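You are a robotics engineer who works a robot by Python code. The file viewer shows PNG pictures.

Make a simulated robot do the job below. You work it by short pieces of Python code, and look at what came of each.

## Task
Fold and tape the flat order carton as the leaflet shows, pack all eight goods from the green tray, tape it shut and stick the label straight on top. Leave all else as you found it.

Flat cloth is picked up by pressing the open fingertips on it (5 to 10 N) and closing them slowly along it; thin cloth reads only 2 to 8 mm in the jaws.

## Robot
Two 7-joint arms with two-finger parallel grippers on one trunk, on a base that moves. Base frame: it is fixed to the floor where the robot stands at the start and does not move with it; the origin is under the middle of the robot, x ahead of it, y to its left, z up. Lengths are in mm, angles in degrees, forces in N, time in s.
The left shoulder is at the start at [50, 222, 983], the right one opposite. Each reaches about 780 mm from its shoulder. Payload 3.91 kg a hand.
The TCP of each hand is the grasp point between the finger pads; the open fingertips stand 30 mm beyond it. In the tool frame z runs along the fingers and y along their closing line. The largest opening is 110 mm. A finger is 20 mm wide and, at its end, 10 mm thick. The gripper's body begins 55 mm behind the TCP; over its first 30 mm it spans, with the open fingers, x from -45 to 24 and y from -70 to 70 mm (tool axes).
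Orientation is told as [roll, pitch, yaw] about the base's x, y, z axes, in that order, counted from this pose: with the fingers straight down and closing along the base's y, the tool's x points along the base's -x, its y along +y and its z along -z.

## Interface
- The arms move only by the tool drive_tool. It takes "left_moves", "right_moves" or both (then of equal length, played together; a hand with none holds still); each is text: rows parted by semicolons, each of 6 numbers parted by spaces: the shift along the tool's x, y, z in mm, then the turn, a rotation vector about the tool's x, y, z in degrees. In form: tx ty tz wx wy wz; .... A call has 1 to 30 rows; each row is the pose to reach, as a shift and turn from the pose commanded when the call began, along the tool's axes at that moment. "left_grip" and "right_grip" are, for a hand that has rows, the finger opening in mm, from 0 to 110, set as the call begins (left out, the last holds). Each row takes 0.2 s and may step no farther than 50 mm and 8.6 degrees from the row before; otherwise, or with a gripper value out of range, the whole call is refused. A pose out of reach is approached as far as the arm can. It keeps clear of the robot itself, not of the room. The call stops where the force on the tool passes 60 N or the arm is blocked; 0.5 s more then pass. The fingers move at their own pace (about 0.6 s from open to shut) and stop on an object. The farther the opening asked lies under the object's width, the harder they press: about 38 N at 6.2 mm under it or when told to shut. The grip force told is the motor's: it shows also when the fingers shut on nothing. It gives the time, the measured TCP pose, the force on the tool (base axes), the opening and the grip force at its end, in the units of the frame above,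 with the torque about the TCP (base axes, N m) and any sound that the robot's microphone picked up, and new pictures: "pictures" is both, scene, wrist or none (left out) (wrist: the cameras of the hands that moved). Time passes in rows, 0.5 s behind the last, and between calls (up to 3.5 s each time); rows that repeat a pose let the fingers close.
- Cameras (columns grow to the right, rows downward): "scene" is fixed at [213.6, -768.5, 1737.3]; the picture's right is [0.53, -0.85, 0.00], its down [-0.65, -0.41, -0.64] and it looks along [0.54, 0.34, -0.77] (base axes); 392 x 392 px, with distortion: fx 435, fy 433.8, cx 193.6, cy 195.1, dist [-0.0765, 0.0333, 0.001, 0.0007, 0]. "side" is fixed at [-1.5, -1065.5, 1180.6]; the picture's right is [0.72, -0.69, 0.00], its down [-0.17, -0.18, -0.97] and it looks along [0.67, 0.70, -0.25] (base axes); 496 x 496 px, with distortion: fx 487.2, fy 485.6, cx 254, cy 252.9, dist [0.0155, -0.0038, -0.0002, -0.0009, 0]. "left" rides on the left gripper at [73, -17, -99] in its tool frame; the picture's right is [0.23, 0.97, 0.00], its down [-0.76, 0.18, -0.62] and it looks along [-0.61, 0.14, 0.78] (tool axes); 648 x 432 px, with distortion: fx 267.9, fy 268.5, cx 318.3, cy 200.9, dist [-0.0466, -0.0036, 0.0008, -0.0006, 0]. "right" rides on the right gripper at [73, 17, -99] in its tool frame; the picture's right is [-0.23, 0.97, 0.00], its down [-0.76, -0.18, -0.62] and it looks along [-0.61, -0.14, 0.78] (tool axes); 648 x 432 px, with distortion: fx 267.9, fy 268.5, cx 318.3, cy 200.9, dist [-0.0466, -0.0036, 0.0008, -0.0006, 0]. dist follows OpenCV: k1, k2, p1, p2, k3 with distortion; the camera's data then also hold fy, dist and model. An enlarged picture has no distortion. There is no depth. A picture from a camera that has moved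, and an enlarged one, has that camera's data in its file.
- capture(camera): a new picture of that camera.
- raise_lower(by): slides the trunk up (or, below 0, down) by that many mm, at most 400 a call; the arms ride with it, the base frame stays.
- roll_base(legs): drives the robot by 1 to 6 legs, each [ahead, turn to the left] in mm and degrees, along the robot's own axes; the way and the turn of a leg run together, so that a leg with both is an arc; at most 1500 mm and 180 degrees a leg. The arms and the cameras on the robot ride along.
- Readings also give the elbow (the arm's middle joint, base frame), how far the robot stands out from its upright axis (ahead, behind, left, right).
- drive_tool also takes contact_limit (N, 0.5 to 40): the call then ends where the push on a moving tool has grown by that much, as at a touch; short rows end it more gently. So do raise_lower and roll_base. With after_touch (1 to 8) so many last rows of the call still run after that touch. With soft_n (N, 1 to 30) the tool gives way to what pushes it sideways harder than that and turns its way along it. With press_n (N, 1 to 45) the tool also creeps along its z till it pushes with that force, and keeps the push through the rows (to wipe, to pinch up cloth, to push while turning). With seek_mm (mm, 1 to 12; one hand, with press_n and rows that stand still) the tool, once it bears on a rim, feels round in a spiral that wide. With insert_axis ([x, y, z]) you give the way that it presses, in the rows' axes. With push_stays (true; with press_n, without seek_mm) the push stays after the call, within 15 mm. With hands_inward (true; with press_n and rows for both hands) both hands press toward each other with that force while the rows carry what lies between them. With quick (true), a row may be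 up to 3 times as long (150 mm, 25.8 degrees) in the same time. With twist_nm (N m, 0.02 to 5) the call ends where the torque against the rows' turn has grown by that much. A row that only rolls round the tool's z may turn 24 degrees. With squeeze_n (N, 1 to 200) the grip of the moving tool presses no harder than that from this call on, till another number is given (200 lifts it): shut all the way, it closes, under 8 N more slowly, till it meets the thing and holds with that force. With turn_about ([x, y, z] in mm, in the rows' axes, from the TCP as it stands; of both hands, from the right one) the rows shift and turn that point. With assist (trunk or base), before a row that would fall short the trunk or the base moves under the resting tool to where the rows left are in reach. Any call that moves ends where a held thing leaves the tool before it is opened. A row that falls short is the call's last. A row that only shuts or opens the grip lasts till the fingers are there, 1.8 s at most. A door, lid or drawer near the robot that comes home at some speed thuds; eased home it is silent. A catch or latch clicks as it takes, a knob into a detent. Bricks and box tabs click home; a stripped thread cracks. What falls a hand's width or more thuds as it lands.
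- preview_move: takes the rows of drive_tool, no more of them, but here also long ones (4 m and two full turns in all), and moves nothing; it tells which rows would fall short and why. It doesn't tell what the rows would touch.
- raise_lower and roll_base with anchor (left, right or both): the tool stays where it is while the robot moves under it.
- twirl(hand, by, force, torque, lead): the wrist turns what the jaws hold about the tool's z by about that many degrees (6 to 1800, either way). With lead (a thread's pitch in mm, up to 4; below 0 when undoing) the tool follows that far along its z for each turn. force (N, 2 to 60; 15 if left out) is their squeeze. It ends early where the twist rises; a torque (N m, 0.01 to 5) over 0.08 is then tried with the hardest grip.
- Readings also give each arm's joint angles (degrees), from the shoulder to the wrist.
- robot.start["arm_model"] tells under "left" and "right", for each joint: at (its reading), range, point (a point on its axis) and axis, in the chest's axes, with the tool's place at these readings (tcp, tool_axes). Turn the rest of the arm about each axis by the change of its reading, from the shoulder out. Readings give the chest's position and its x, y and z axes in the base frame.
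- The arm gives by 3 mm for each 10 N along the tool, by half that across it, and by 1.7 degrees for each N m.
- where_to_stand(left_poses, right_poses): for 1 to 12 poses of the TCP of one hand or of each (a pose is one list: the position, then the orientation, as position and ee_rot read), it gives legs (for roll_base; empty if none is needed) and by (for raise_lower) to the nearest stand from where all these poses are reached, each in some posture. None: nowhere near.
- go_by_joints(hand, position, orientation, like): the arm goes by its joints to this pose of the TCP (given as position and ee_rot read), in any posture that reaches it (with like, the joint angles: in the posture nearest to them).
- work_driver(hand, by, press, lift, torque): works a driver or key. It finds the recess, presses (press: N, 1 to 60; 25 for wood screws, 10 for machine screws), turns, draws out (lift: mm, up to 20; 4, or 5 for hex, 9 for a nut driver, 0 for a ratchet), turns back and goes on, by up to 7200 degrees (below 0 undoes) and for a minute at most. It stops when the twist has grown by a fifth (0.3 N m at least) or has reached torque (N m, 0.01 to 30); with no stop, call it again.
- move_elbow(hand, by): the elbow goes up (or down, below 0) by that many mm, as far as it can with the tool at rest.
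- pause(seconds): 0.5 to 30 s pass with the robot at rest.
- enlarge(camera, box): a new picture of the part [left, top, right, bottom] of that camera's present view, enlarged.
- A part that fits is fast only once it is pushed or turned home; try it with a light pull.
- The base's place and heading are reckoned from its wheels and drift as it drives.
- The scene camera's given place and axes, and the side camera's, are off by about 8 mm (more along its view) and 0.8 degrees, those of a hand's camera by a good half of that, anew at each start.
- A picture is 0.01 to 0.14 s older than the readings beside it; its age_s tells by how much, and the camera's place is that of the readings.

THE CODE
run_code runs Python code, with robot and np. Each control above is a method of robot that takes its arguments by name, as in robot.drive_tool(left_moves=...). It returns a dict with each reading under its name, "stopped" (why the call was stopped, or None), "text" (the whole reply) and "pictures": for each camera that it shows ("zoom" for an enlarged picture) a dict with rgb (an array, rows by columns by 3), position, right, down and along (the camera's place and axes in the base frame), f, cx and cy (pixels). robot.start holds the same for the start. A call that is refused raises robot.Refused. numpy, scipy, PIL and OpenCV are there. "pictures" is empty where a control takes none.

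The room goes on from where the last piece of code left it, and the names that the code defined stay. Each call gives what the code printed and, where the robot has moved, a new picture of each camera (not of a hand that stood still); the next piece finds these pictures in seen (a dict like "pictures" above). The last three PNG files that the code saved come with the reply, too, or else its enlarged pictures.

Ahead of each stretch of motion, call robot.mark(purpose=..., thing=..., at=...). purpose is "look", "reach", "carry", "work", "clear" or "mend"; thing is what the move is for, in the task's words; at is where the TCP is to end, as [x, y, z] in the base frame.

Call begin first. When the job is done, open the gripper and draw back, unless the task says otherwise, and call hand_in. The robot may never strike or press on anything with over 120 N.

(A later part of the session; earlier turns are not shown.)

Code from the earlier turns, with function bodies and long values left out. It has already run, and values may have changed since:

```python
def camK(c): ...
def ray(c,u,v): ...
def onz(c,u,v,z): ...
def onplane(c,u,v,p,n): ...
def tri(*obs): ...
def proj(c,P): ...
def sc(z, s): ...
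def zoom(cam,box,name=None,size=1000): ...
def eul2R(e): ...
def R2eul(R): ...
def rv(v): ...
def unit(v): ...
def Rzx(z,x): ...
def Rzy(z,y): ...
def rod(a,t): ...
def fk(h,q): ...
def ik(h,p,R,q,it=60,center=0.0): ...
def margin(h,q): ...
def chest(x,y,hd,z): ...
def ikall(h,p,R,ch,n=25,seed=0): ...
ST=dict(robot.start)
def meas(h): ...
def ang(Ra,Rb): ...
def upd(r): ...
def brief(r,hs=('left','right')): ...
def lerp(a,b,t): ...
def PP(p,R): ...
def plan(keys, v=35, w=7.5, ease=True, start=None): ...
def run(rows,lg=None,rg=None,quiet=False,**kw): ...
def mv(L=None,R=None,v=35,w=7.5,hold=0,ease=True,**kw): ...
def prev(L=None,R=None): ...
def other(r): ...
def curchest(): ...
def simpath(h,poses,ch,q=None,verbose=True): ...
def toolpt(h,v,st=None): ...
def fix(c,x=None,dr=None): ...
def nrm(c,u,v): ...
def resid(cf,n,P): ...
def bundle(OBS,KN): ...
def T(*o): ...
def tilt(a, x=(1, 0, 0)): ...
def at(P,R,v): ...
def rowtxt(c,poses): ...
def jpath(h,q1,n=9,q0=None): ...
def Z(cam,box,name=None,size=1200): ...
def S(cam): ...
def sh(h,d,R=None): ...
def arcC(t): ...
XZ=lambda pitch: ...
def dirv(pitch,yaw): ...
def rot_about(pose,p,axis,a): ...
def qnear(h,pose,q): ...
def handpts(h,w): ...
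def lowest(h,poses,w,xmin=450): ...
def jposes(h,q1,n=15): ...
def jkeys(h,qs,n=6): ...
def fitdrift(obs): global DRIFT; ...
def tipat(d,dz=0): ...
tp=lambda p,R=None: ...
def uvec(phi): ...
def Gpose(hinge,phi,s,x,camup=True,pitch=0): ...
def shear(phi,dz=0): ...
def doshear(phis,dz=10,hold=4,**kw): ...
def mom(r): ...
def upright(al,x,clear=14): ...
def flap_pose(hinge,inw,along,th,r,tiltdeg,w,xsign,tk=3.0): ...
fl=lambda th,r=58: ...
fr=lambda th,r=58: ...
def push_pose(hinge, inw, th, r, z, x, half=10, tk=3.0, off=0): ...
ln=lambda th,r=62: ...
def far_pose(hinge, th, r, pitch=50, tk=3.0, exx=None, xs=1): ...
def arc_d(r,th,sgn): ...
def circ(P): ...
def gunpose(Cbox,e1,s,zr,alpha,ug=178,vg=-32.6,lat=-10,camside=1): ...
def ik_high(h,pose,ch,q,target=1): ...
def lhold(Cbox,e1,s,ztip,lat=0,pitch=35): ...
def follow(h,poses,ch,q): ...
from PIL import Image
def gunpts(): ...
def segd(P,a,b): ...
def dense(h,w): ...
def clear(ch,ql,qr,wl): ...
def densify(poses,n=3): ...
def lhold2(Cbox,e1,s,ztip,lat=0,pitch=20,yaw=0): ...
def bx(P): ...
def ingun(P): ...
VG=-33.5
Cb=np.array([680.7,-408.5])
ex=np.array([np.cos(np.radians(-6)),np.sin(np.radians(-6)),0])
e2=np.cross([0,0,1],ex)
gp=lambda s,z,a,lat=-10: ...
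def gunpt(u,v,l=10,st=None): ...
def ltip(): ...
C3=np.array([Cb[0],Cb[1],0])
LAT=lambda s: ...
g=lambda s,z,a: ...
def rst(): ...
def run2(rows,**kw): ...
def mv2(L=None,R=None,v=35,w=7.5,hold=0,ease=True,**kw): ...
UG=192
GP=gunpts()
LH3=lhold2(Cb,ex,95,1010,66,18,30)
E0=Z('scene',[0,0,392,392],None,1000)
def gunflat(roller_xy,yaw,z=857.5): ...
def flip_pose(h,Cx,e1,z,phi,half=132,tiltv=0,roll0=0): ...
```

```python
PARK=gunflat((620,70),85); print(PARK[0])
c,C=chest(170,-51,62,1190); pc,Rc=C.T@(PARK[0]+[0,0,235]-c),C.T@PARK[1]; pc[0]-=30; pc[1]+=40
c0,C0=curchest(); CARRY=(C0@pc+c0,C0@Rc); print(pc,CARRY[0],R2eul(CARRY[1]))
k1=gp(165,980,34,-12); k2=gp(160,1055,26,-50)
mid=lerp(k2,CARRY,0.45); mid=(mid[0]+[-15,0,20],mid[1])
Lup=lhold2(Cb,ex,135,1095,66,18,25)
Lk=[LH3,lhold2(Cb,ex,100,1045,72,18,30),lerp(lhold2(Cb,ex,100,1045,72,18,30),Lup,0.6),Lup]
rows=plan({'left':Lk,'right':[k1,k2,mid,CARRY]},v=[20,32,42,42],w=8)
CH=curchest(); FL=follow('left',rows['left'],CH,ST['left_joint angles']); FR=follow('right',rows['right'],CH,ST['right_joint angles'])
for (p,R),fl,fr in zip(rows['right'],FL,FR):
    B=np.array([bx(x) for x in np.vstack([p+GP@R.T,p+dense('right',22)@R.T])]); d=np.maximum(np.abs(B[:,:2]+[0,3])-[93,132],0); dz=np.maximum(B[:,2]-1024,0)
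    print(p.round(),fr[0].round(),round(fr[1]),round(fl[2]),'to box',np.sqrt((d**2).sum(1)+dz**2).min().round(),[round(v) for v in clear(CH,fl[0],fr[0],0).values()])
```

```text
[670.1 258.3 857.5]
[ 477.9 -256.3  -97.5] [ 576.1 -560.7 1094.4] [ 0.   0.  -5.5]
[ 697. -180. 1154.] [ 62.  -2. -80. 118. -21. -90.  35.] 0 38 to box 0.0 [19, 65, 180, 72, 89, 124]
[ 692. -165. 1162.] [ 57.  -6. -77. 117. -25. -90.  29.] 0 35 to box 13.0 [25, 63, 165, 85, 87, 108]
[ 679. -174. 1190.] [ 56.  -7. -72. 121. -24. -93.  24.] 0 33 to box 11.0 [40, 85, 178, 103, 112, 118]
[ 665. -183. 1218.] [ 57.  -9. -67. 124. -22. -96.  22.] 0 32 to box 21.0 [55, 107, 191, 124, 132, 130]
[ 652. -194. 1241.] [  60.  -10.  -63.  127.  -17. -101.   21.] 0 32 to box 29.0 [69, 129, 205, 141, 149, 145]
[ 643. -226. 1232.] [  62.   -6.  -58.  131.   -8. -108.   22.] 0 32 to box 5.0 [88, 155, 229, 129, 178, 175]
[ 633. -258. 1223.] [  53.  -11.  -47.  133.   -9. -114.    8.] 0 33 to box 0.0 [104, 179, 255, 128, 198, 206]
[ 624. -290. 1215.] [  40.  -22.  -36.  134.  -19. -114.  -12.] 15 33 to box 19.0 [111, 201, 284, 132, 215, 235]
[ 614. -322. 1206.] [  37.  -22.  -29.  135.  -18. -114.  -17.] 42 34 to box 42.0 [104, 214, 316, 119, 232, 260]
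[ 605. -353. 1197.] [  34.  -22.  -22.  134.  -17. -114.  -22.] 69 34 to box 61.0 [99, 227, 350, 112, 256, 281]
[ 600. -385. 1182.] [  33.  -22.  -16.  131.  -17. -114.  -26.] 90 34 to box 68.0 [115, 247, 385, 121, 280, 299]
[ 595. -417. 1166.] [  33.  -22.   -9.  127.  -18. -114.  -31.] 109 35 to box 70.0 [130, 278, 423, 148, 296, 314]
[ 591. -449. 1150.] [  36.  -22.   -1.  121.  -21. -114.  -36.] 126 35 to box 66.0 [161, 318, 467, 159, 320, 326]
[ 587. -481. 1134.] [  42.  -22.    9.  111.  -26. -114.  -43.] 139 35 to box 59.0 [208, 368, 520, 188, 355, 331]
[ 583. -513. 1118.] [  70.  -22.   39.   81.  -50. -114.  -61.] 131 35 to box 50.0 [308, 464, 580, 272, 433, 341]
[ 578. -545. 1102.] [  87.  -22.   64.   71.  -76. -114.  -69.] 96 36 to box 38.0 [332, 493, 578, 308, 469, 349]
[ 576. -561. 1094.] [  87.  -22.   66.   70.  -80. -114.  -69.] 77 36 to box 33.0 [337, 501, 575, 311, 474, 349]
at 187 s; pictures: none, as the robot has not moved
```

```python
def check(rows,show=True):
    CH=curchest(); FL=follow('left',rows['left'],CH,ST['left_joint angles']); FR=follow('right',rows['right'],CH,ST['right_joint angles'])
    for (p,R),fl,fr in zip(rows['right'],FL,FR):
        B=np.array([bx(x) for x in np.vstack([p+GP@R.T,p+dense('right',22)@R.T])]); d=np.maximum(np.abs(B[:,:2]+[0,3])-[93,132],0); dz=np.maximum(B[:,2]-1024,0)
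        print(p.round(),fr[0].round(),round(fr[1]),round(fl[2]),'to box',np.sqrt((d**2).sum(1)+dz**2).min().round(),[round(v) for v in clear(CH,fl[0],fr[0],0).values()])
def jk(h,q0,q1,n):
    c,C=curchest(); out=[]
    for t in np.linspace(0,1,n+1)[1:]:
        p,R,_,_=fk(h,np.array(q0)+(np.array(q1)-np.array(q0))*t); out.append((C@p+c,C@R))
    return out
k2=gp(158,1070,22,-55)
q2=follow('right',[k1,k2],CH,ST['right_joint angles'])[-1][0]
q3=qnear('right',CARRY,[100,44,-85,82,96,-103,14])
J=jk('right',q2,q3,4); J[-1]=CARRY
for p,R in J: print(p.round(),R[:,2].round(2),R[:,0].round(2))
Lk=[LH3,lhold2(Cb,ex,105,1055,72,18,30),Lup,Lup,Lup,Lup]
rows=plan({'left':Lk,'right':[k1,k2]+J},v=[20,32,42,42,42,42],w=8); check(rows)
```

```text
right [  99.   49.  -85.   91.   96. -101.   20.] 0.0 0.0 margin 14
[ 696. -275. 1168.] [ 0.9 -0.2 -0.4] [-0.5 -0.6 -0.7]
[ 692. -389. 1104.] [ 0.6 -0.4 -0.7] [-0.8 -0.5 -0.4]
[ 642. -494. 1081.] [ 0.2 -0.3 -0.9] [-1.  -0.2 -0.1]
[ 576. -561. 1094.] [ 0.  0. -1.] [-1.   0.1  0. ]
[ 697. -180. 1154.] [ 62.  -2. -80. 118. -21. -90.  35.] 0 38 to box 0.0 [19, 65, 180, 72, 89, 124]
[ 693. -165. 1161.] [ 57.  -6. -77. 117. -25. -90.  29.] 0 35 to box 13.0 [25, 61, 165, 83, 86, 108]
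[ 681. -175. 1186.] [ 55.  -7. -72. 121. -24. -92.  25.] 0 33 to box 10.0 [37, 83, 179, 99, 110, 120]
[ 669. -186. 1212.] [ 56.  -8. -67. 124. -22. -95.  23.] 0 32 to box 17.0 [50, 105, 194, 117, 134, 133]
[ 657. -196. 1238.] [ 59.  -9. -63. 127. -18. -98.  23.] 0 32 to box 29.0 [61, 125, 208, 136, 151, 147]
[ 649. -208. 1257.] [  63.   -8.  -60.  129.  -13. -103.   25.] 0 31 to box 37.0 [71, 143, 222, 144, 165, 162]
[ 661. -225. 1233.] [  66.   -3.  -61.  128.   -5. -104.   25.] 0 33 to box 9.0 [66, 141, 240, 106, 164, 175]
[ 674. -243. 1210.] [  70.    2.  -63.  125.    4. -105.   28.] 0 34 to box 0.0 [52, 142, 259, 76, 154, 188]
[ 686. -261. 1186.] [  77.    7.  -69.  122.   15. -103.   33.] 0 35 to box 0.0 [51, 125, 282, 62, 154, 201]
[ 696. -281. 1164.] [ 87.  12. -77. 119.  27. -99.  39.] 0 36 to box 0.0 [33, 112, 295, 37, 168, 217]
[ 695. -313. 1146.] [ 97.  17. -85. 118.  39. -94.  44.] 0 36 to box 0.0 [39, 130, 319, 33, 195, 241]
[ 694. -344. 1129.] [103.  20. -92. 115.  49. -89.  44.] 0 36 to box 0.0 [36, 158, 345, 60, 213, 262]
[ 693. -376. 1111.] [105.  23. -96. 112.  56. -86.  41.] 0 36 to box 0.0 [45, 187, 374, 83, 232, 261]
[ 684. -407. 1100.] [106.  26. -98. 109.  63. -86.  37.] 0 36 to box 0.0 [64, 223, 406, 94, 255, 270]
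[ 669. -437. 1093.] [107.  29. -99. 107.  70. -86.  34.] 0 36 to box 0.0 [99, 262, 440, 117, 278, 287]
[ 655. -467. 1086.] [107.  33. -99. 104.  76. -87.  30.] 0 36 to box 0.0 [138, 302, 475, 143, 302, 307]
[ 640. -496. 1081.] [ 107.   36. -100.  100.   81.  -89.   26.] 0 36 to box 0.0 [176, 342, 508, 169, 328, 331]
[ 622. -514. 1085.] [107.  40. -99.  98.  87. -90.  24.] 0 36 to box 6.0 [206, 372, 511, 196, 355, 364]
[ 603. -533. 1089.] [107.  44. -98.  96.  93. -92.  22.] 0 36 to box 17.0 [236, 403, 511, 223, 383, 398]
[ 585. -551. 1092.] [107.  47. -98.  93.  99. -94.  20.] 0 36 to box 26.0 [267, 434, 513, 251, 413, 434]
[ 576. -561. 1094.] [108.  49. -98.  91. 102. -95.  19.] 0 36 to box 33.0 [282, 449, 515, 266, 428, 452]
at 187 s; pictures: none, as the robot has not moved
```

```python
CARRY=(CARRY[0]+[0,-20,10],CARRY[1])
Rw=[k1,k2,(np.array([650,-330,1262.]),lerp(k2,gp(0,0,5),0.8)[1]),(np.array([650,-440,1232.]),lerp(gp(0,0,5),CARRY,0.25)[1]),(np.array([620,-520,1170.]),lerp(gp(0,0,5),CARRY,0.6)[1]),CARRY]
rows=plan({'left':Lk,'right':Rw},v=[20,32,44,44,44,44],w=8); check(rows)
prev(L=Lk,R=Rw)
```

```text
[ 697. -180. 1154.] [ 62.  -2. -80. 118. -21. -90.  35.] 0 38 to box 0.0 [19, 65, 180, 72, 89, 124]
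[ 693. -165. 1161.] [ 57.  -6. -77. 117. -25. -90.  29.] 0 35 to box 13.0 [25, 61, 165, 83, 86, 108]
[ 681. -176. 1187.] [ 55.  -7. -72. 121. -24. -92.  25.] 0 33 to box 10.0 [37, 84, 179, 99, 110, 120]
[ 669. -186. 1213.] [ 56.  -8. -67. 124. -22. -95.  23.] 0 32 to box 18.0 [50, 106, 195, 118, 135, 133]
[ 656. -197. 1240.] [ 59.  -9. -63. 127. -18. -99.  23.] 0 32 to box 29.0 [61, 126, 209, 137, 152, 148]
[ 647. -214. 1261.] [  63.   -7.  -59.  130.  -13. -102.   26.] 0 32 to box 39.0 [70, 146, 229, 145, 172, 169]
[ 648. -256. 1261.] [ 62.   1. -55. 133.  -7. -98.  30.] 0 33 to box 32.0 [67, 169, 273, 133, 199, 210]
[ 649. -298. 1262.] [ 62.  10. -50. 136.  -0. -93.  34.] 0 35 to box 31.0 [60, 192, 317, 143, 220, 251]
[ 650. -339. 1259.] [ 62.  19. -45. 136.   9. -88.  39.] 0 36 to box 28.0 [72, 221, 354, 154, 248, 292]
[ 650. -376. 1249.] [ 66.  28. -43. 134.  23. -87.  43.] 0 36 to box 15.0 [102, 249, 382, 158, 274, 330]
[ 650. -413. 1239.] [ 71.  38. -45. 131.  37. -83.  45.] 0 36 to box 7.0 [131, 278, 410, 171, 302, 369]
[ 648. -445. 1228.] [ 77.  45. -48. 126.  49. -80.  44.] 0 36 to box 0.0 [158, 307, 434, 188, 328, 405]
[ 641. -465. 1213.] [ 83.  50. -54. 123.  59. -78.  42.] 0 36 to box 11.0 [175, 329, 449, 200, 347, 427]
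[ 633. -484. 1198.] [ 88.  53. -61. 119.  68. -78.  39.] 0 36 to box 30.0 [192, 352, 464, 214, 364, 443]
[ 626. -504. 1182.] [ 93.  55. -66. 114.  76. -80.  35.] 0 36 to box 44.0 [211, 375, 478, 230, 378, 452]
[ 618. -522. 1167.] [ 97.  55. -72. 109.  82. -82.  30.] 0 36 to box 53.0 [232, 393, 491, 247, 392, 459]
[ 609. -535. 1153.] [100.  55. -78. 105.  88. -85.  27.] 0 36 to box 59.0 [250, 407, 499, 256, 403, 462]
[ 600. -548. 1139.] [103.  54. -84. 100.  92. -88.  24.] 0 36 to box 60.0 [264, 423, 508, 263, 414, 465]
[ 590. -561. 1125.] [106.  52. -89.  95.  96. -92.  20.] 0 36 to box 55.0 [277, 440, 517, 270, 426, 467]
[ 581. -574. 1111.] [107.  50. -94.  90. 100. -96.  17.] 0 36 to box 46.0 [293, 457, 528, 279, 439, 470]
[ 576. -581. 1104.] [108.  49. -97.  87. 101. -97.  15.] 0 36 to box 42.0 [301, 466, 533, 284, 445, 471]
every row is in reach
at 187 s; pictures: scene, side
```

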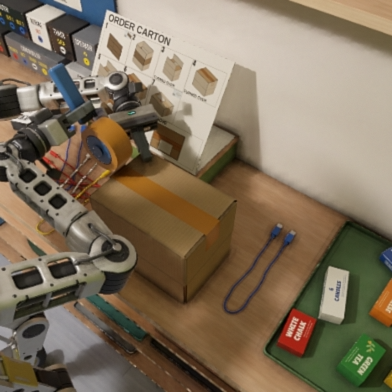

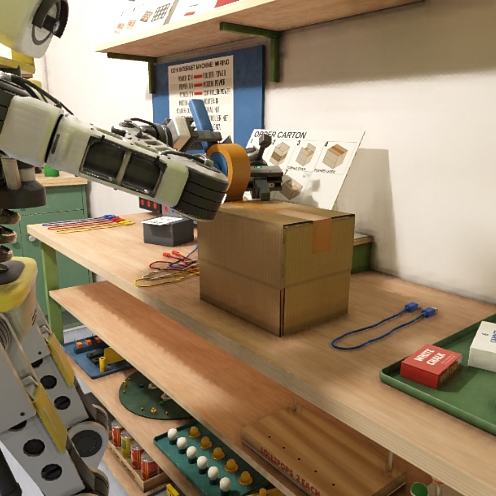

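```python
k1=gp(175,992,33,-14)
robot.mark(purpose='clear',thing='tape gun',at=k1[0].round().tolist())
r=mv2(L=[LH3,LH3],R=[gp(160,978,34,-8),k1],v=[14,20],ease=False); rst()
B1b=Z('left',[300,100,560,300],'c.png',1200)
```

```text
t=187.8 stop=None
 l p[770.5, -302.1, 1040.5] e[-1.6, 73.9, 52.6] F[0.0, 0.7, 20.5] T[-0.43, 0.29, -0.02] w0.1 g28.7 q[60, 31, -55, 67, 130, -73, 102]
 r p[695.1, -160.9, 1171.4] e[-90.0, -56.7, 83.9] F[0.6, -0.4, -4.1] T[0.25, 0.01, -0.03] w22.0 g38.3 q[69, -5, -82, 116, -17, -95, 39]
  left joints allow a turn about the tool's z of: [280.0, -80.0] | right joints allow a turn about the tool's z of: [120.0, -200.0]
roller [ -1.7 170.3 992.5] F(lat,s,z) [ 0.6 -0.3  0.1] Tx 0.25 | left F [0.0, 0.7, 20.5] [array([  69.7,   90. , 1022.6]), array([  61. ,   95.1, 1022.5])]
at 188 s; pictures: scene, right, side, c.png
```

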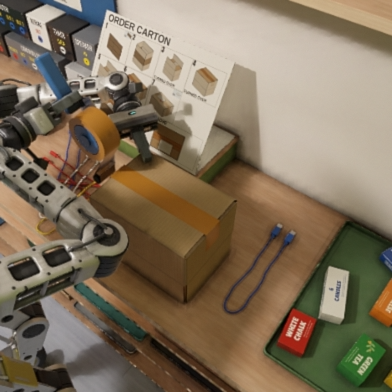

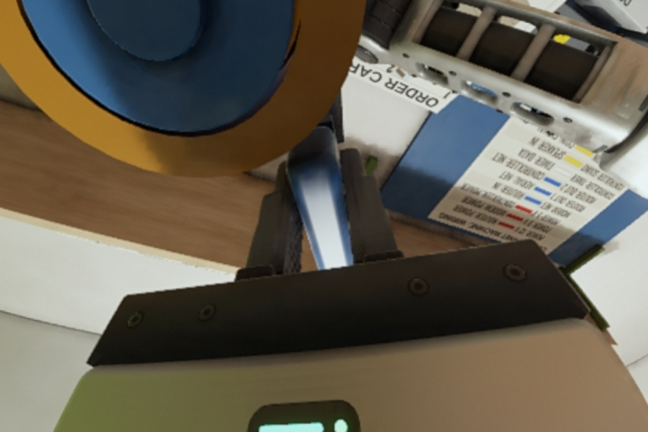

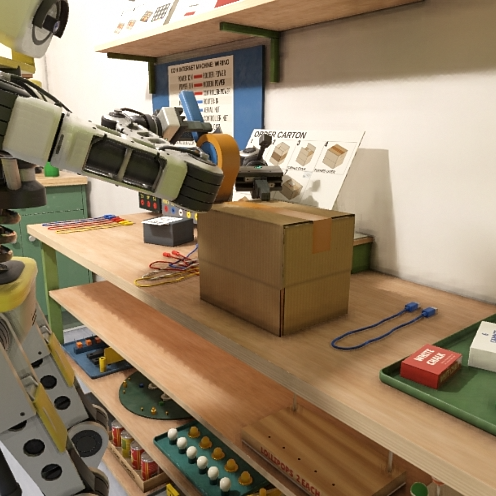

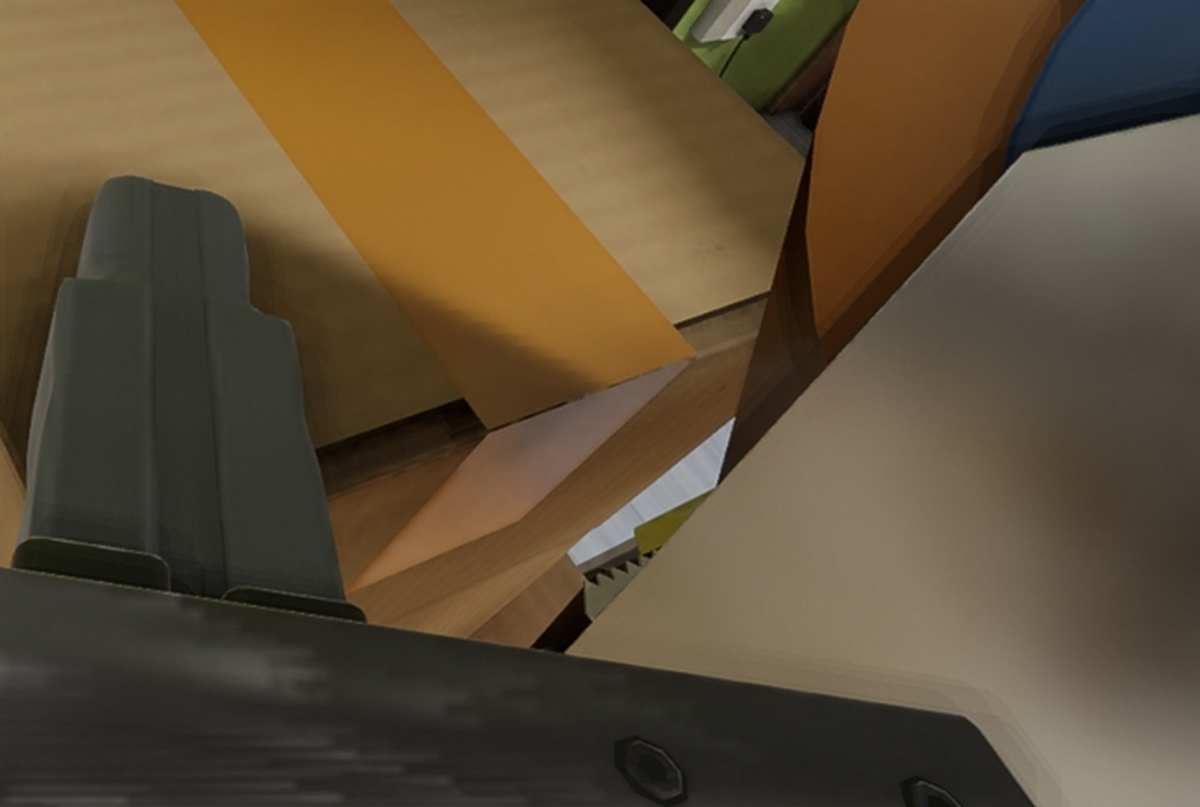

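```python
print('tail end',bx(onplane(fix(B1b),517,522,C3+e2*128.7,e2)),bx(onplane(fix(B1b),350,592,C3+e2*128.7,e2)))
k2=gp(168,1078,22,-60)
Rw=[k2,(np.array([640,-335,1282.]),lerp(k2,gp(0,0,5),0.8)[1]),(np.array([635,-460,1258.]),lerp(gp(0,0,5),CARRY,0.25)[1]),(np.array([612,-535,1180.]),lerp(gp(0,0,5),CARRY,0.6)[1]),CARRY]
Lk=[lhold2(Cb,ex,105,1060,72,18,30),Lup,Lup,Lup,Lup]
rows=plan({'left':Lk,'right':Rw},v=[34,46,46,46,44],w=8); check(rows)
```

```text
tail end [-30.1 128.7 954.6] [ 16.8 128.7 953.6]
[ 686. -162. 1185.] [ 64.  -7. -78. 118. -19. -95.  34.] 0 37 to box 22.0 [32, 74, 170, 102, 101, 107]
[ 671. -173. 1214.] [ 63.  -8. -72. 122. -19. -98.  30.] 0 35 to box 26.0 [48, 97, 185, 120, 124, 120]
[ 657. -184. 1242.] [  64.   -9.  -67.  126.  -16. -101.   28.] 0 33 to box 39.0 [62, 120, 199, 140, 139, 135]
[ 643. -197. 1269.] [  68.   -8.  -62.  129.  -11. -105.   29.] 0 32 to box 54.0 [75, 141, 214, 155, 156, 153]
[ 642. -242. 1273.] [  68.    0.  -57.  133.   -5. -102.   33.] 0 33 to box 45.0 [74, 168, 261, 142, 200, 197]
[ 641. -287. 1277.] [ 68.  10. -52. 136.   3. -97.  38.] 0 34 to box 47.0 [69, 194, 307, 149, 225, 242]
[ 640. -333. 1282.] [ 68.  20. -47. 137.  11. -91.  43.] 0 36 to box 51.0 [76, 225, 348, 174, 256, 287]
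[ 638. -376. 1274.] [ 72.  31. -45. 136.  27. -87.  47.] 0 36 to box 40.0 [112, 260, 381, 182, 286, 331]
[ 637. -419. 1266.] [ 77.  42. -46. 132.  42. -82.  47.] 0 36 to box 33.0 [149, 294, 414, 198, 319, 377]
[ 635. -461. 1257.] [ 81.  50. -49. 126.  55. -77.  43.] 0 36 to box 28.0 [184, 329, 446, 221, 353, 423]
[ 629. -480. 1237.] [ 86.  54. -54. 123.  64. -76.  41.] 0 36 to box 28.0 [200, 348, 460, 227, 368, 443]
[ 623. -499. 1218.] [ 90.  56. -60. 119.  71. -77.  37.] 0 36 to box 46.0 [213, 368, 474, 238, 385, 464]
[ 617. -517. 1198.] [ 94.  57. -66. 114.  78. -79.  32.] 0 36 to box 58.0 [229, 390, 489, 249, 397, 472]
[ 612. -536. 1179.] [ 97.  57. -72. 109.  83. -82.  28.] 0 36 to box 64.0 [247, 409, 502, 263, 408, 477]
[ 604. -546. 1162.] [101.  56. -77. 105.  88. -85.  25.] 0 36 to box 68.0 [261, 418, 508, 270, 415, 476]
[ 596. -556. 1146.] [104.  55. -83. 100.  93. -88.  23.] 0 36 to box 66.0 [273, 431, 514, 273, 423, 475]
[ 588. -566. 1129.] [106.  53. -89.  95.  96. -92.  20.] 0 36 to box 59.0 [282, 445, 521, 276, 431, 473]
[ 580. -576. 1113.] [107.  51. -94.  90. 100. -95.  17.] 0 36 to box 48.0 [295, 459, 529, 281, 440, 472]
[ 576. -581. 1104.] [108.  49. -97.  87. 101. -97.  15.] 0 36 to box 42.0 [301, 466, 533, 284, 445, 471]
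at 188 s; pictures: none, as the robot has not moved
```

```python
robot.mark(purpose='carry',thing='tape gun',at=CARRY[0].round().tolist())
r=run2(rows)
if not r['stopped']:
    B1b=Z('left',[200,0,600,300],'c.png',1200)
    robot.mark(purpose='carry',thing='tape gun',at=(PARK[0]+[0,0,245]).round().tolist())
    r=other(robot.roll_base(legs=[[-122,0],[0,90.5]]))
```

```text
t=192.7 stop=None
 l p[774.1, -259.1, 1112.7] e[0.2, 71.8, 59.2] F[0.0, 0.7, -0.2] T[0.03, 0.01, 0.04] w0.1 g28.6 q[65, 42, -53, 82, 132, -70, 115]
 r p[578.0, -584.5, 1103.7] e[0.1, -0.3, -5.8] F[0.6, 0.6, -3.2] T[0.09, -0.32, 0.01] w22.0 g37.4 q[84, 46, -62, 87, 84, -114, 16]
  left joints allow a turn about the tool's z of: [290.0, -70.0] | right joints allow a turn about the tool's z of: [150.0, -180.0]
t=197.8 stop=None
 l p[333.3, 440.8, 1114.1] e[0.3, 71.8, 148.3] F[1.3, -0.9, -0.9] T[-0.02, 0.02, -0.03] w0.1 g29.7 q[65, 42, -53, 81, 132, -70, 115]
 r p[654.0, 238.5, 1103.6] e[0.1, -0.2, 83.2] F[-0.6, -0.8, -4.8] T[0.32, 0.07, 0.02] w22.0 g38.1 q[84, 46, -62, 87, 84, -114, 16]
base [173.2, -51.4, 60.4] chest [173.6, -50.7, 1191.1] out [569.0, 293.0, 481.0, 498.0]
at 198 s; pictures: scene, right, left, side, c.png
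```

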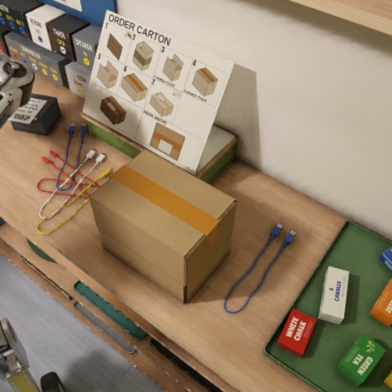

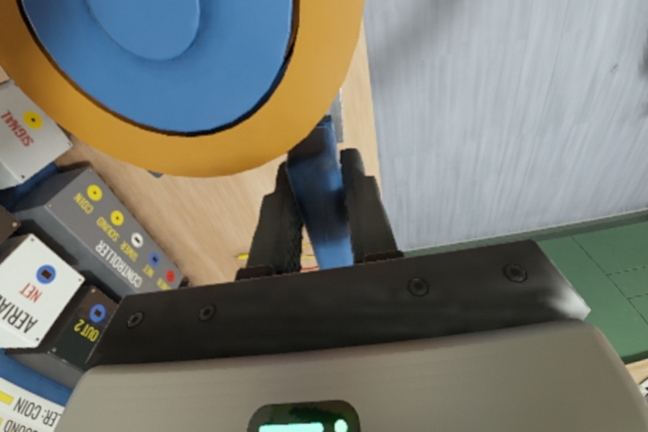

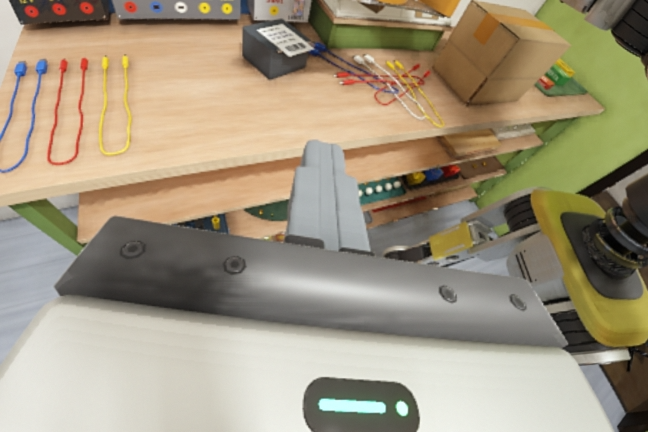

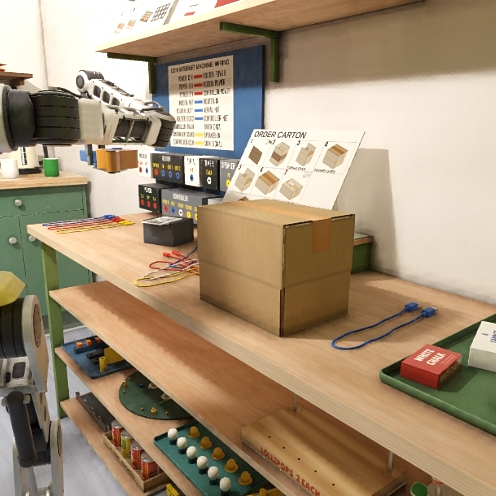

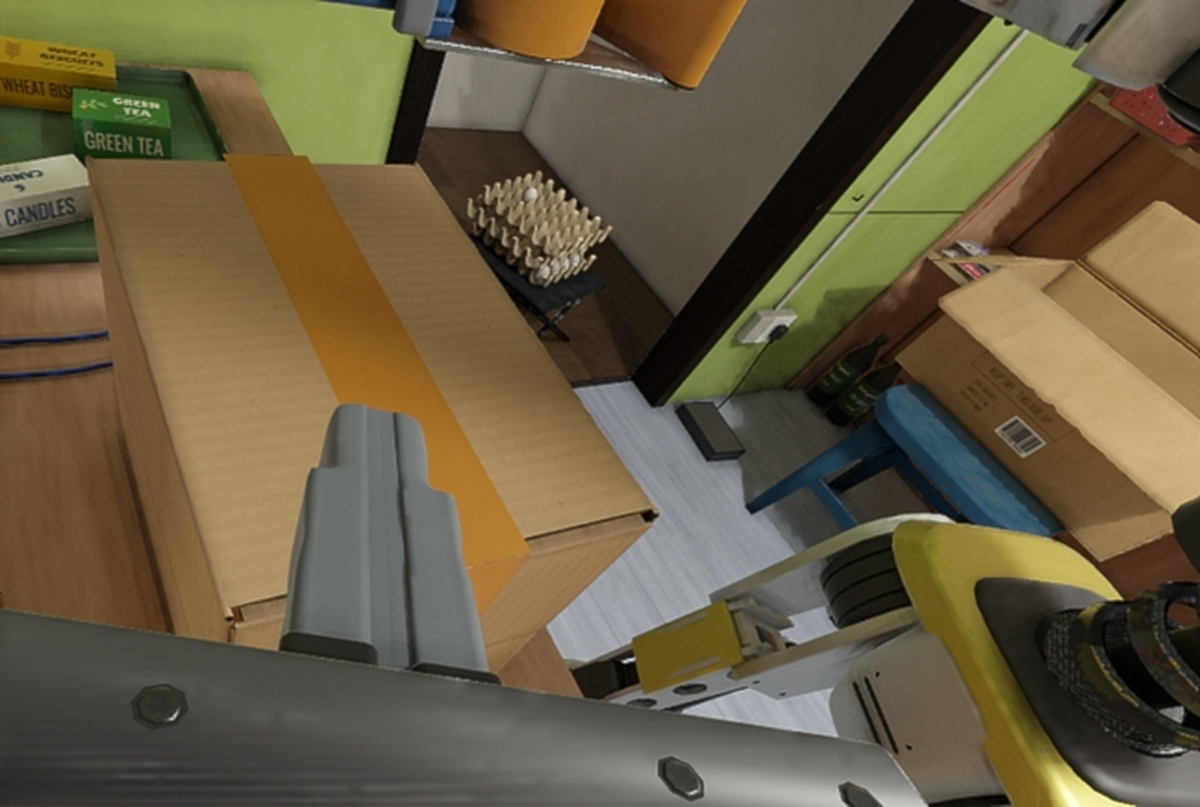

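```python
F1=Z('left',[60,10,460,200],'a.png',1400)
F2=Z('side',[70,110,190,190],'b.png',1200)
```

```text
at 198 s; pictures: a.png, b.png
```

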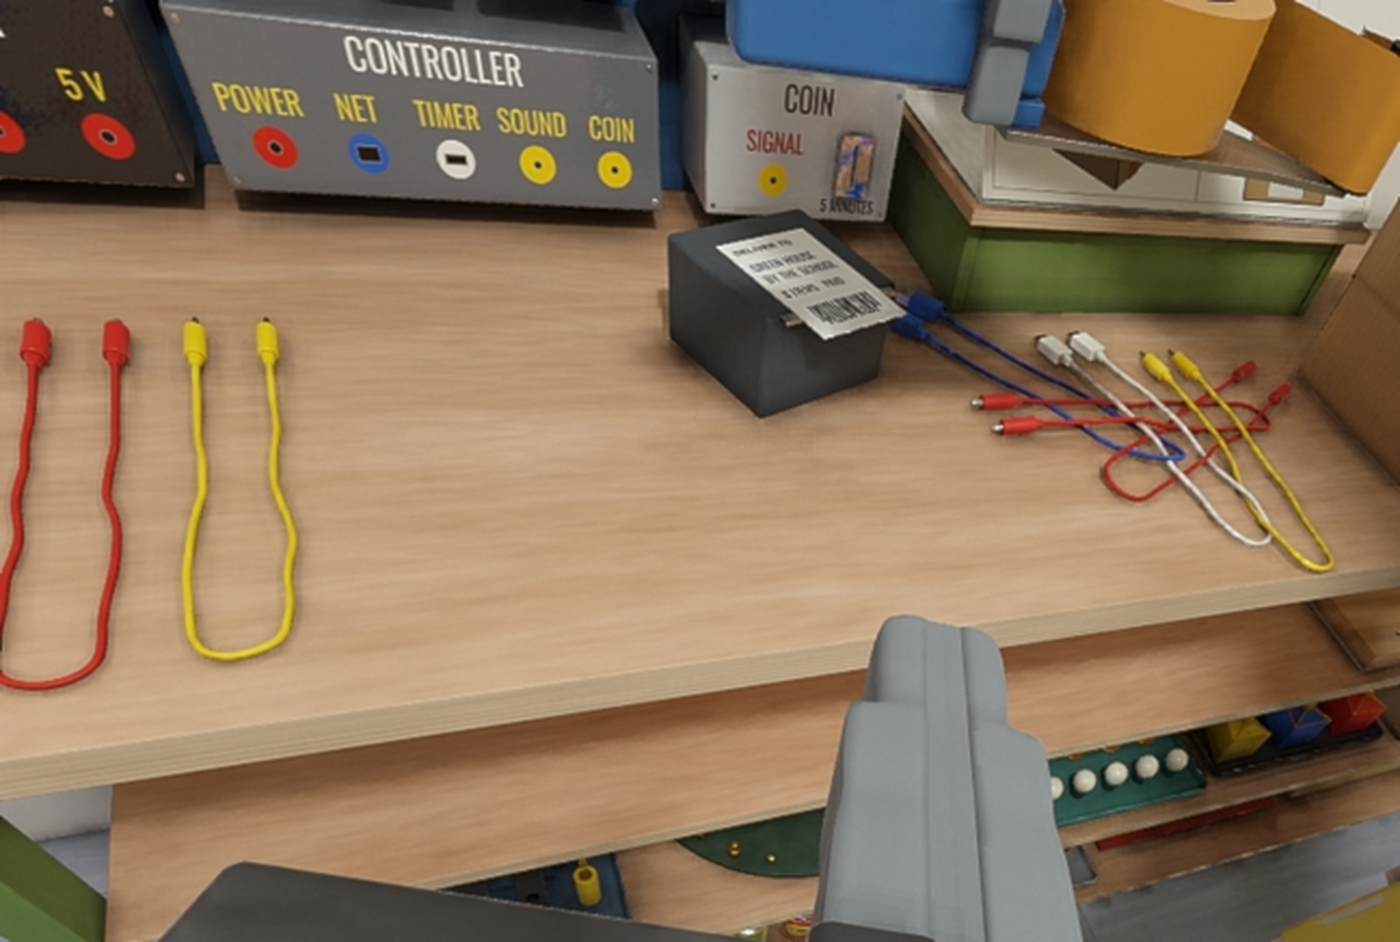

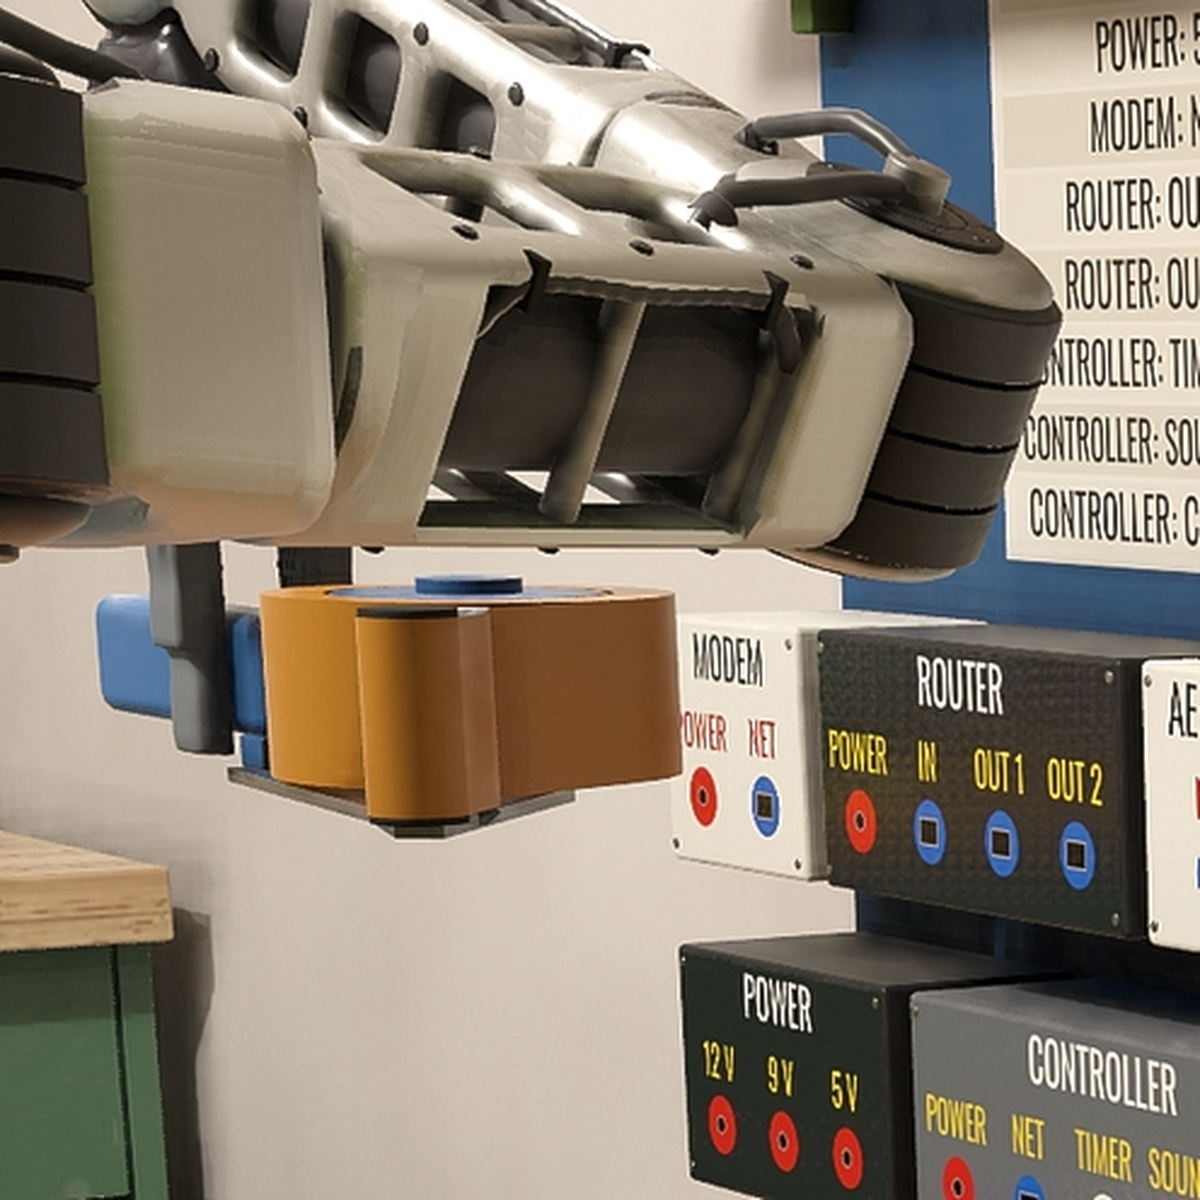

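```python
for nm,u,v in (('edge',400,708),('edge',800,644),('edge',1300,578),('red loop',1105,470),('red loop',1135,499),('red plug',992,429),('red plug',972,403),('disp nl',761,416),('yellow L',296,540)):
    print(nm,onz(fix(F1),u,v,821).round())
print('label nl',onz(fix(F1),827,339,893).round(),'nr',onz(fix(F1),906,312,893).round())
Pr=T((F2,395,610),(F1,1392,42)); print(Pr, gunpt(0,0,-16))
for l,u,v in((-16,395,611),(38,405,830)): print(proj(fix(F2),gunpt(0,0,l)),(u,v))
print(proj(fix(F2),gunpt(104.8,-59.5,-18)),(468,579),proj(fix(F2),toolpt('right',[0,16,30])),proj(fix(F2),toolpt('right',[0,-16,30])),(203,751))
```

```text
edge [617. 525. 821.]
edge [599. 312. 821.]
edge [553. -83. 821.]
red loop [700.   7. 821.]
red loop [664.   2. 821.]
red plug [764.  77. 821.]
red plug [797.  77. 821.]
disp nl [810. 251. 821.]
yellow L [749. 551. 821.]
label nl [781. 221. 893.] nr [805. 149. 893.]
(array([ 599. ,   68.9, 1120.2]), [2.0, 2.0]) [ 598.    51.8 1119. ]
[[427.6 610.1]] (395, 611)
[[441.3 832. ]] (405, 830)
[[487.9 578.5]] (468, 579) [[230.3 743.1]] [[341.5 738.6]] (203, 751)
at 198 s; pictures: none, as the robot has not moved
```

```python
PARK=gunflat((636,74),85)
robot.mark(purpose='carry',thing='tape gun',at=PARK[0].round().tolist())
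r=mv(R=[(PARK[0]+[0,0,120],PARK[1]),(PARK[0]+[0,0,11],PARK[1])],v=[42,34],quiet=True)
r=mv(R=[(PARK[0]+[0,0,-6],PARK[1])],v=4,ease=False,contact_limit=4.5)
F1=Z('left',[130,10,400,190],'a.png',1400)
```

```text
t=201.4 stop=stopped in row 5 (right hand): the force on the tool changed by as much as was asked; the commanded pose now lies on the row's line, as far along as the tool got
 r p[684.8, 264.1, 857.1] e[-0.2, 0.2, 84.9] F[0.2, 0.4, -3.0] T[0.28, 0.12, 0.0] w22.0 g38.0 q[66, 42, -77, 70, 74, -81, 4]
  right joints allow a turn about the tool's z of: [170.0, -170.0] | stopped in row 5 (right hand): the force on the tool changed by as much as was asked; the commanded pose now lies on the row's line, as far along as the tool got
at 201 s; pictures: scene, right, side, a.png
```

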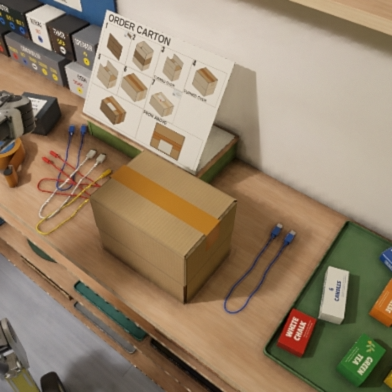

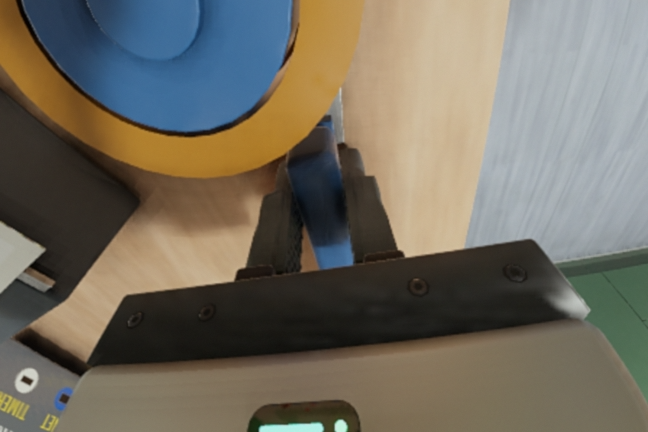

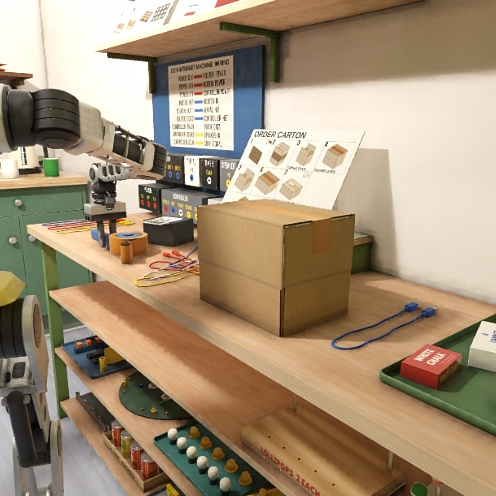

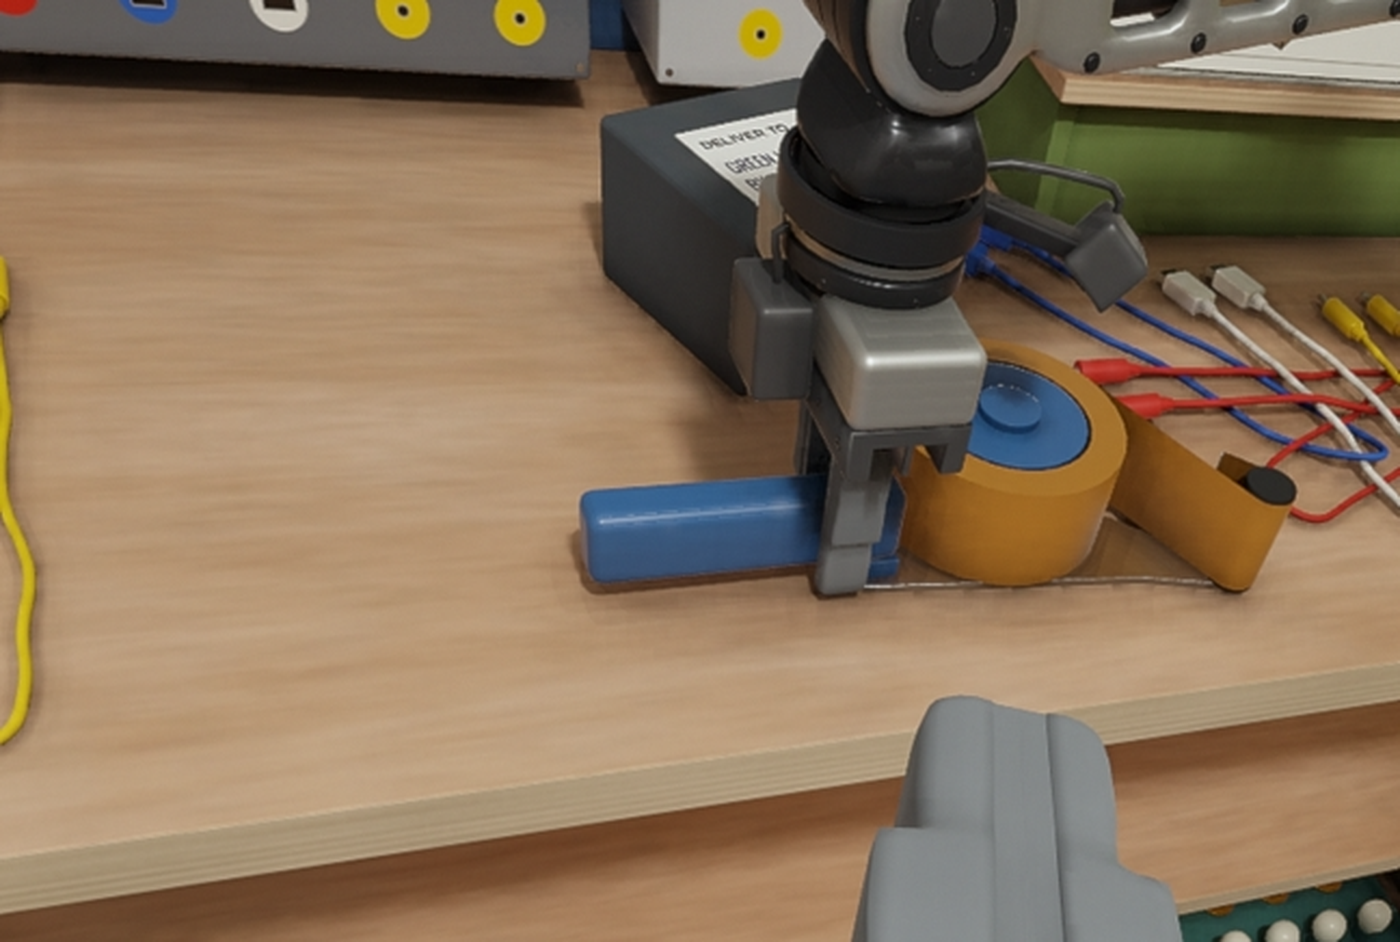

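```python
PARK_meas=meas('right'); PARKPIC=F1; PARKPIC_R=Z('right',[0,0,648,432],None,1296)
CbF=np.array([695,-412.]); exF=np.array([np.cos(np.radians(-5)),np.sin(np.radians(-5)),0])
ROLL0=-120
def fliptraj(h,C,e1,half=132):
    return [flip_pose(h,C+e1[:2]*d,e1,z,a,half=half,roll0=ROLL0) for d,z,a in((0,928,0),(0,960,0),(-5,985,25),(-15,990,60),(-25,990,90),(-35,990,120),(-40,975,150),(-40,950,180),(-40,915,180))]
for stx,cz in((230,1190),(230,1140),(260,1190),(200,1140)):
  CHx=chest(stx,-412+(695-stx)*0.0875,-5,cz); print('--',CHx[0])
  for h,q in(('left',[29,30,-12,61,122,-95,-32]),('right',[26,20,-13,71,113,-85,-25])):
    ps=[flip_pose(h,CbF-exF[:2]*60,exF,1100,0,half=185,roll0=ROLL0),flip_pose(h,CbF,exF,928,0,half=165,roll0=ROLL0)]+fliptraj(h,CbF,exF)
    F=follow(h,ps,CHx,q); print(h,[round(f[2]) for f in F],max(round(f[1]) for f in F),F[0][0].round(),F[2][0].round(),F[-1][0].round(),'elbow',F[2][4].round(),F[-1][4].round())
```

```text
-- [ 230.  -371.3 1190. ]
left [28, 21, 25, 27, 29, 30, 31, 32, 34, 23, 28] 0 [ 19.  38.   3.  99. 128. -87.  -2.] [ 24.  25. -11.  68. 117. -90. -31.] [ 18.  35. -22.  77. 130. -81. 144.] elbow [438. -44. 950.] [407.   1. 960.]
right [27, 21, 25, 27, 29, 30, 31, 32, 34, 23, 28] 0 [ 19.  37.   5.  99. 127. -88.  -1.] [ 24.  25. -11.  67. 117. -90. -31.] [ 18.  35. -22.  77. 130. -81. 144.] elbow [ 379. -729.  950.] [ 339. -769.  959.]
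-- [ 230.  -371.3 1140. ]
left [29, 23, 27, 28, 30, 32, 32, 34, 36, 17, 22] 0 [ 25.  39.   4. 101. 129. -86.   7.] [ 25.  27.  -9.  76. 118. -88. -22.] [ 20.  41. -24.  85. 134. -75. 150.] elbow [439. -36. 905.] [410.  25. 929.]
right [27, 22, 27, 28, 30, 31, 32, 34, 36, 17, 22] 0 [ 25.  37.   6. 101. 128. -88.   8.] [ 25.  26.  -9.  76. 118. -88. -22.] [ 20.  41. -24.  85. 134. -75. 150.] elbow [ 378. -738.  904.] [ 338. -793.  929.]
-- [ 260.  -373.9 1190. ]
left [29, 23, 27, 28, 30, 32, 33, 34, 36, 23, 28] 0 [ 12.  40.   8. 106. 130. -86.  -1.] [ 17.  27.  -9.  76. 118. -88. -29.] [ 11.  38. -20.  84. 131. -78. 144.] elbow [438. -35. 940.] [410.  14. 960.]
right [28, 22, 27, 28, 30, 32, 33, 34, 36, 23, 28] 0 [ 13.  38.   9. 106. 129. -87.   1.] [ 17.  26.  -9.  76. 118. -88. -29.] [ 11.  38. -20.  84. 131. -78. 144.] elbow [ 377. -738.  940.] [ 340. -783.  960.]
-- [ 200.  -368.7 1140. ]
left [27, 21, 25, 26, 28, 29, 30, 32, 34, 17, 22] 0 [ 32.  38.  -0.  94. 128. -88.   5.] [ 31.  25. -12.  67. 117. -90. -25.] [ 26.  37. -25.  77. 133. -79. 150.] elbow [438. -45. 918.] [406.  10. 930.]
right [26, 21, 25, 26, 28, 29, 30, 32, 34, 17, 22] 0 [ 32.  36.   2.  94. 126. -89.   5.] [ 31.  25. -11.  67. 117. -90. -24.] [ 26.  37. -25.  77. 133. -79. 150.] elbow [ 378. -728.  918.] [ 337. -777.  929.]
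at 201 s; pictures: 283_zoom.png
```

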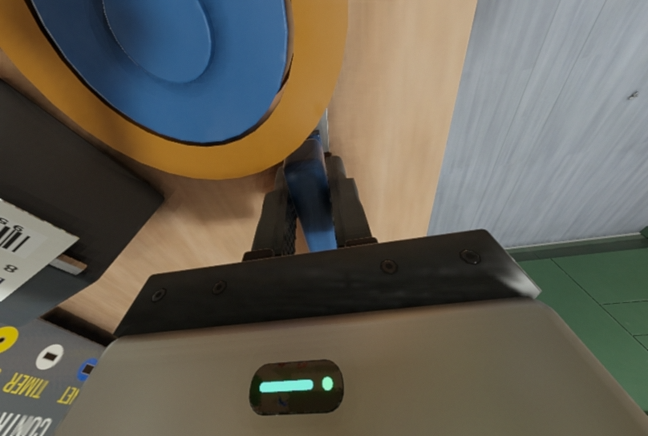

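```python
for n,f in(('P1','a.png'),('P2','b.png')):
    c=globals()[n]; print(n,c['rgb'].shape,c['position'],c.get('cam')); Image.fromarray(c['rgb']).save(f)
H1=Z('scene',[250,200,392,392],'c.png',1200)
```

```text
P1 (875, 1300, 3) [ 732.2 -514.5 1287.2] right
P2 (875, 1300, 3) [ 732.2 -514.5 1287.2] right
at 201 s; pictures: a.png, b.png, c.png
```

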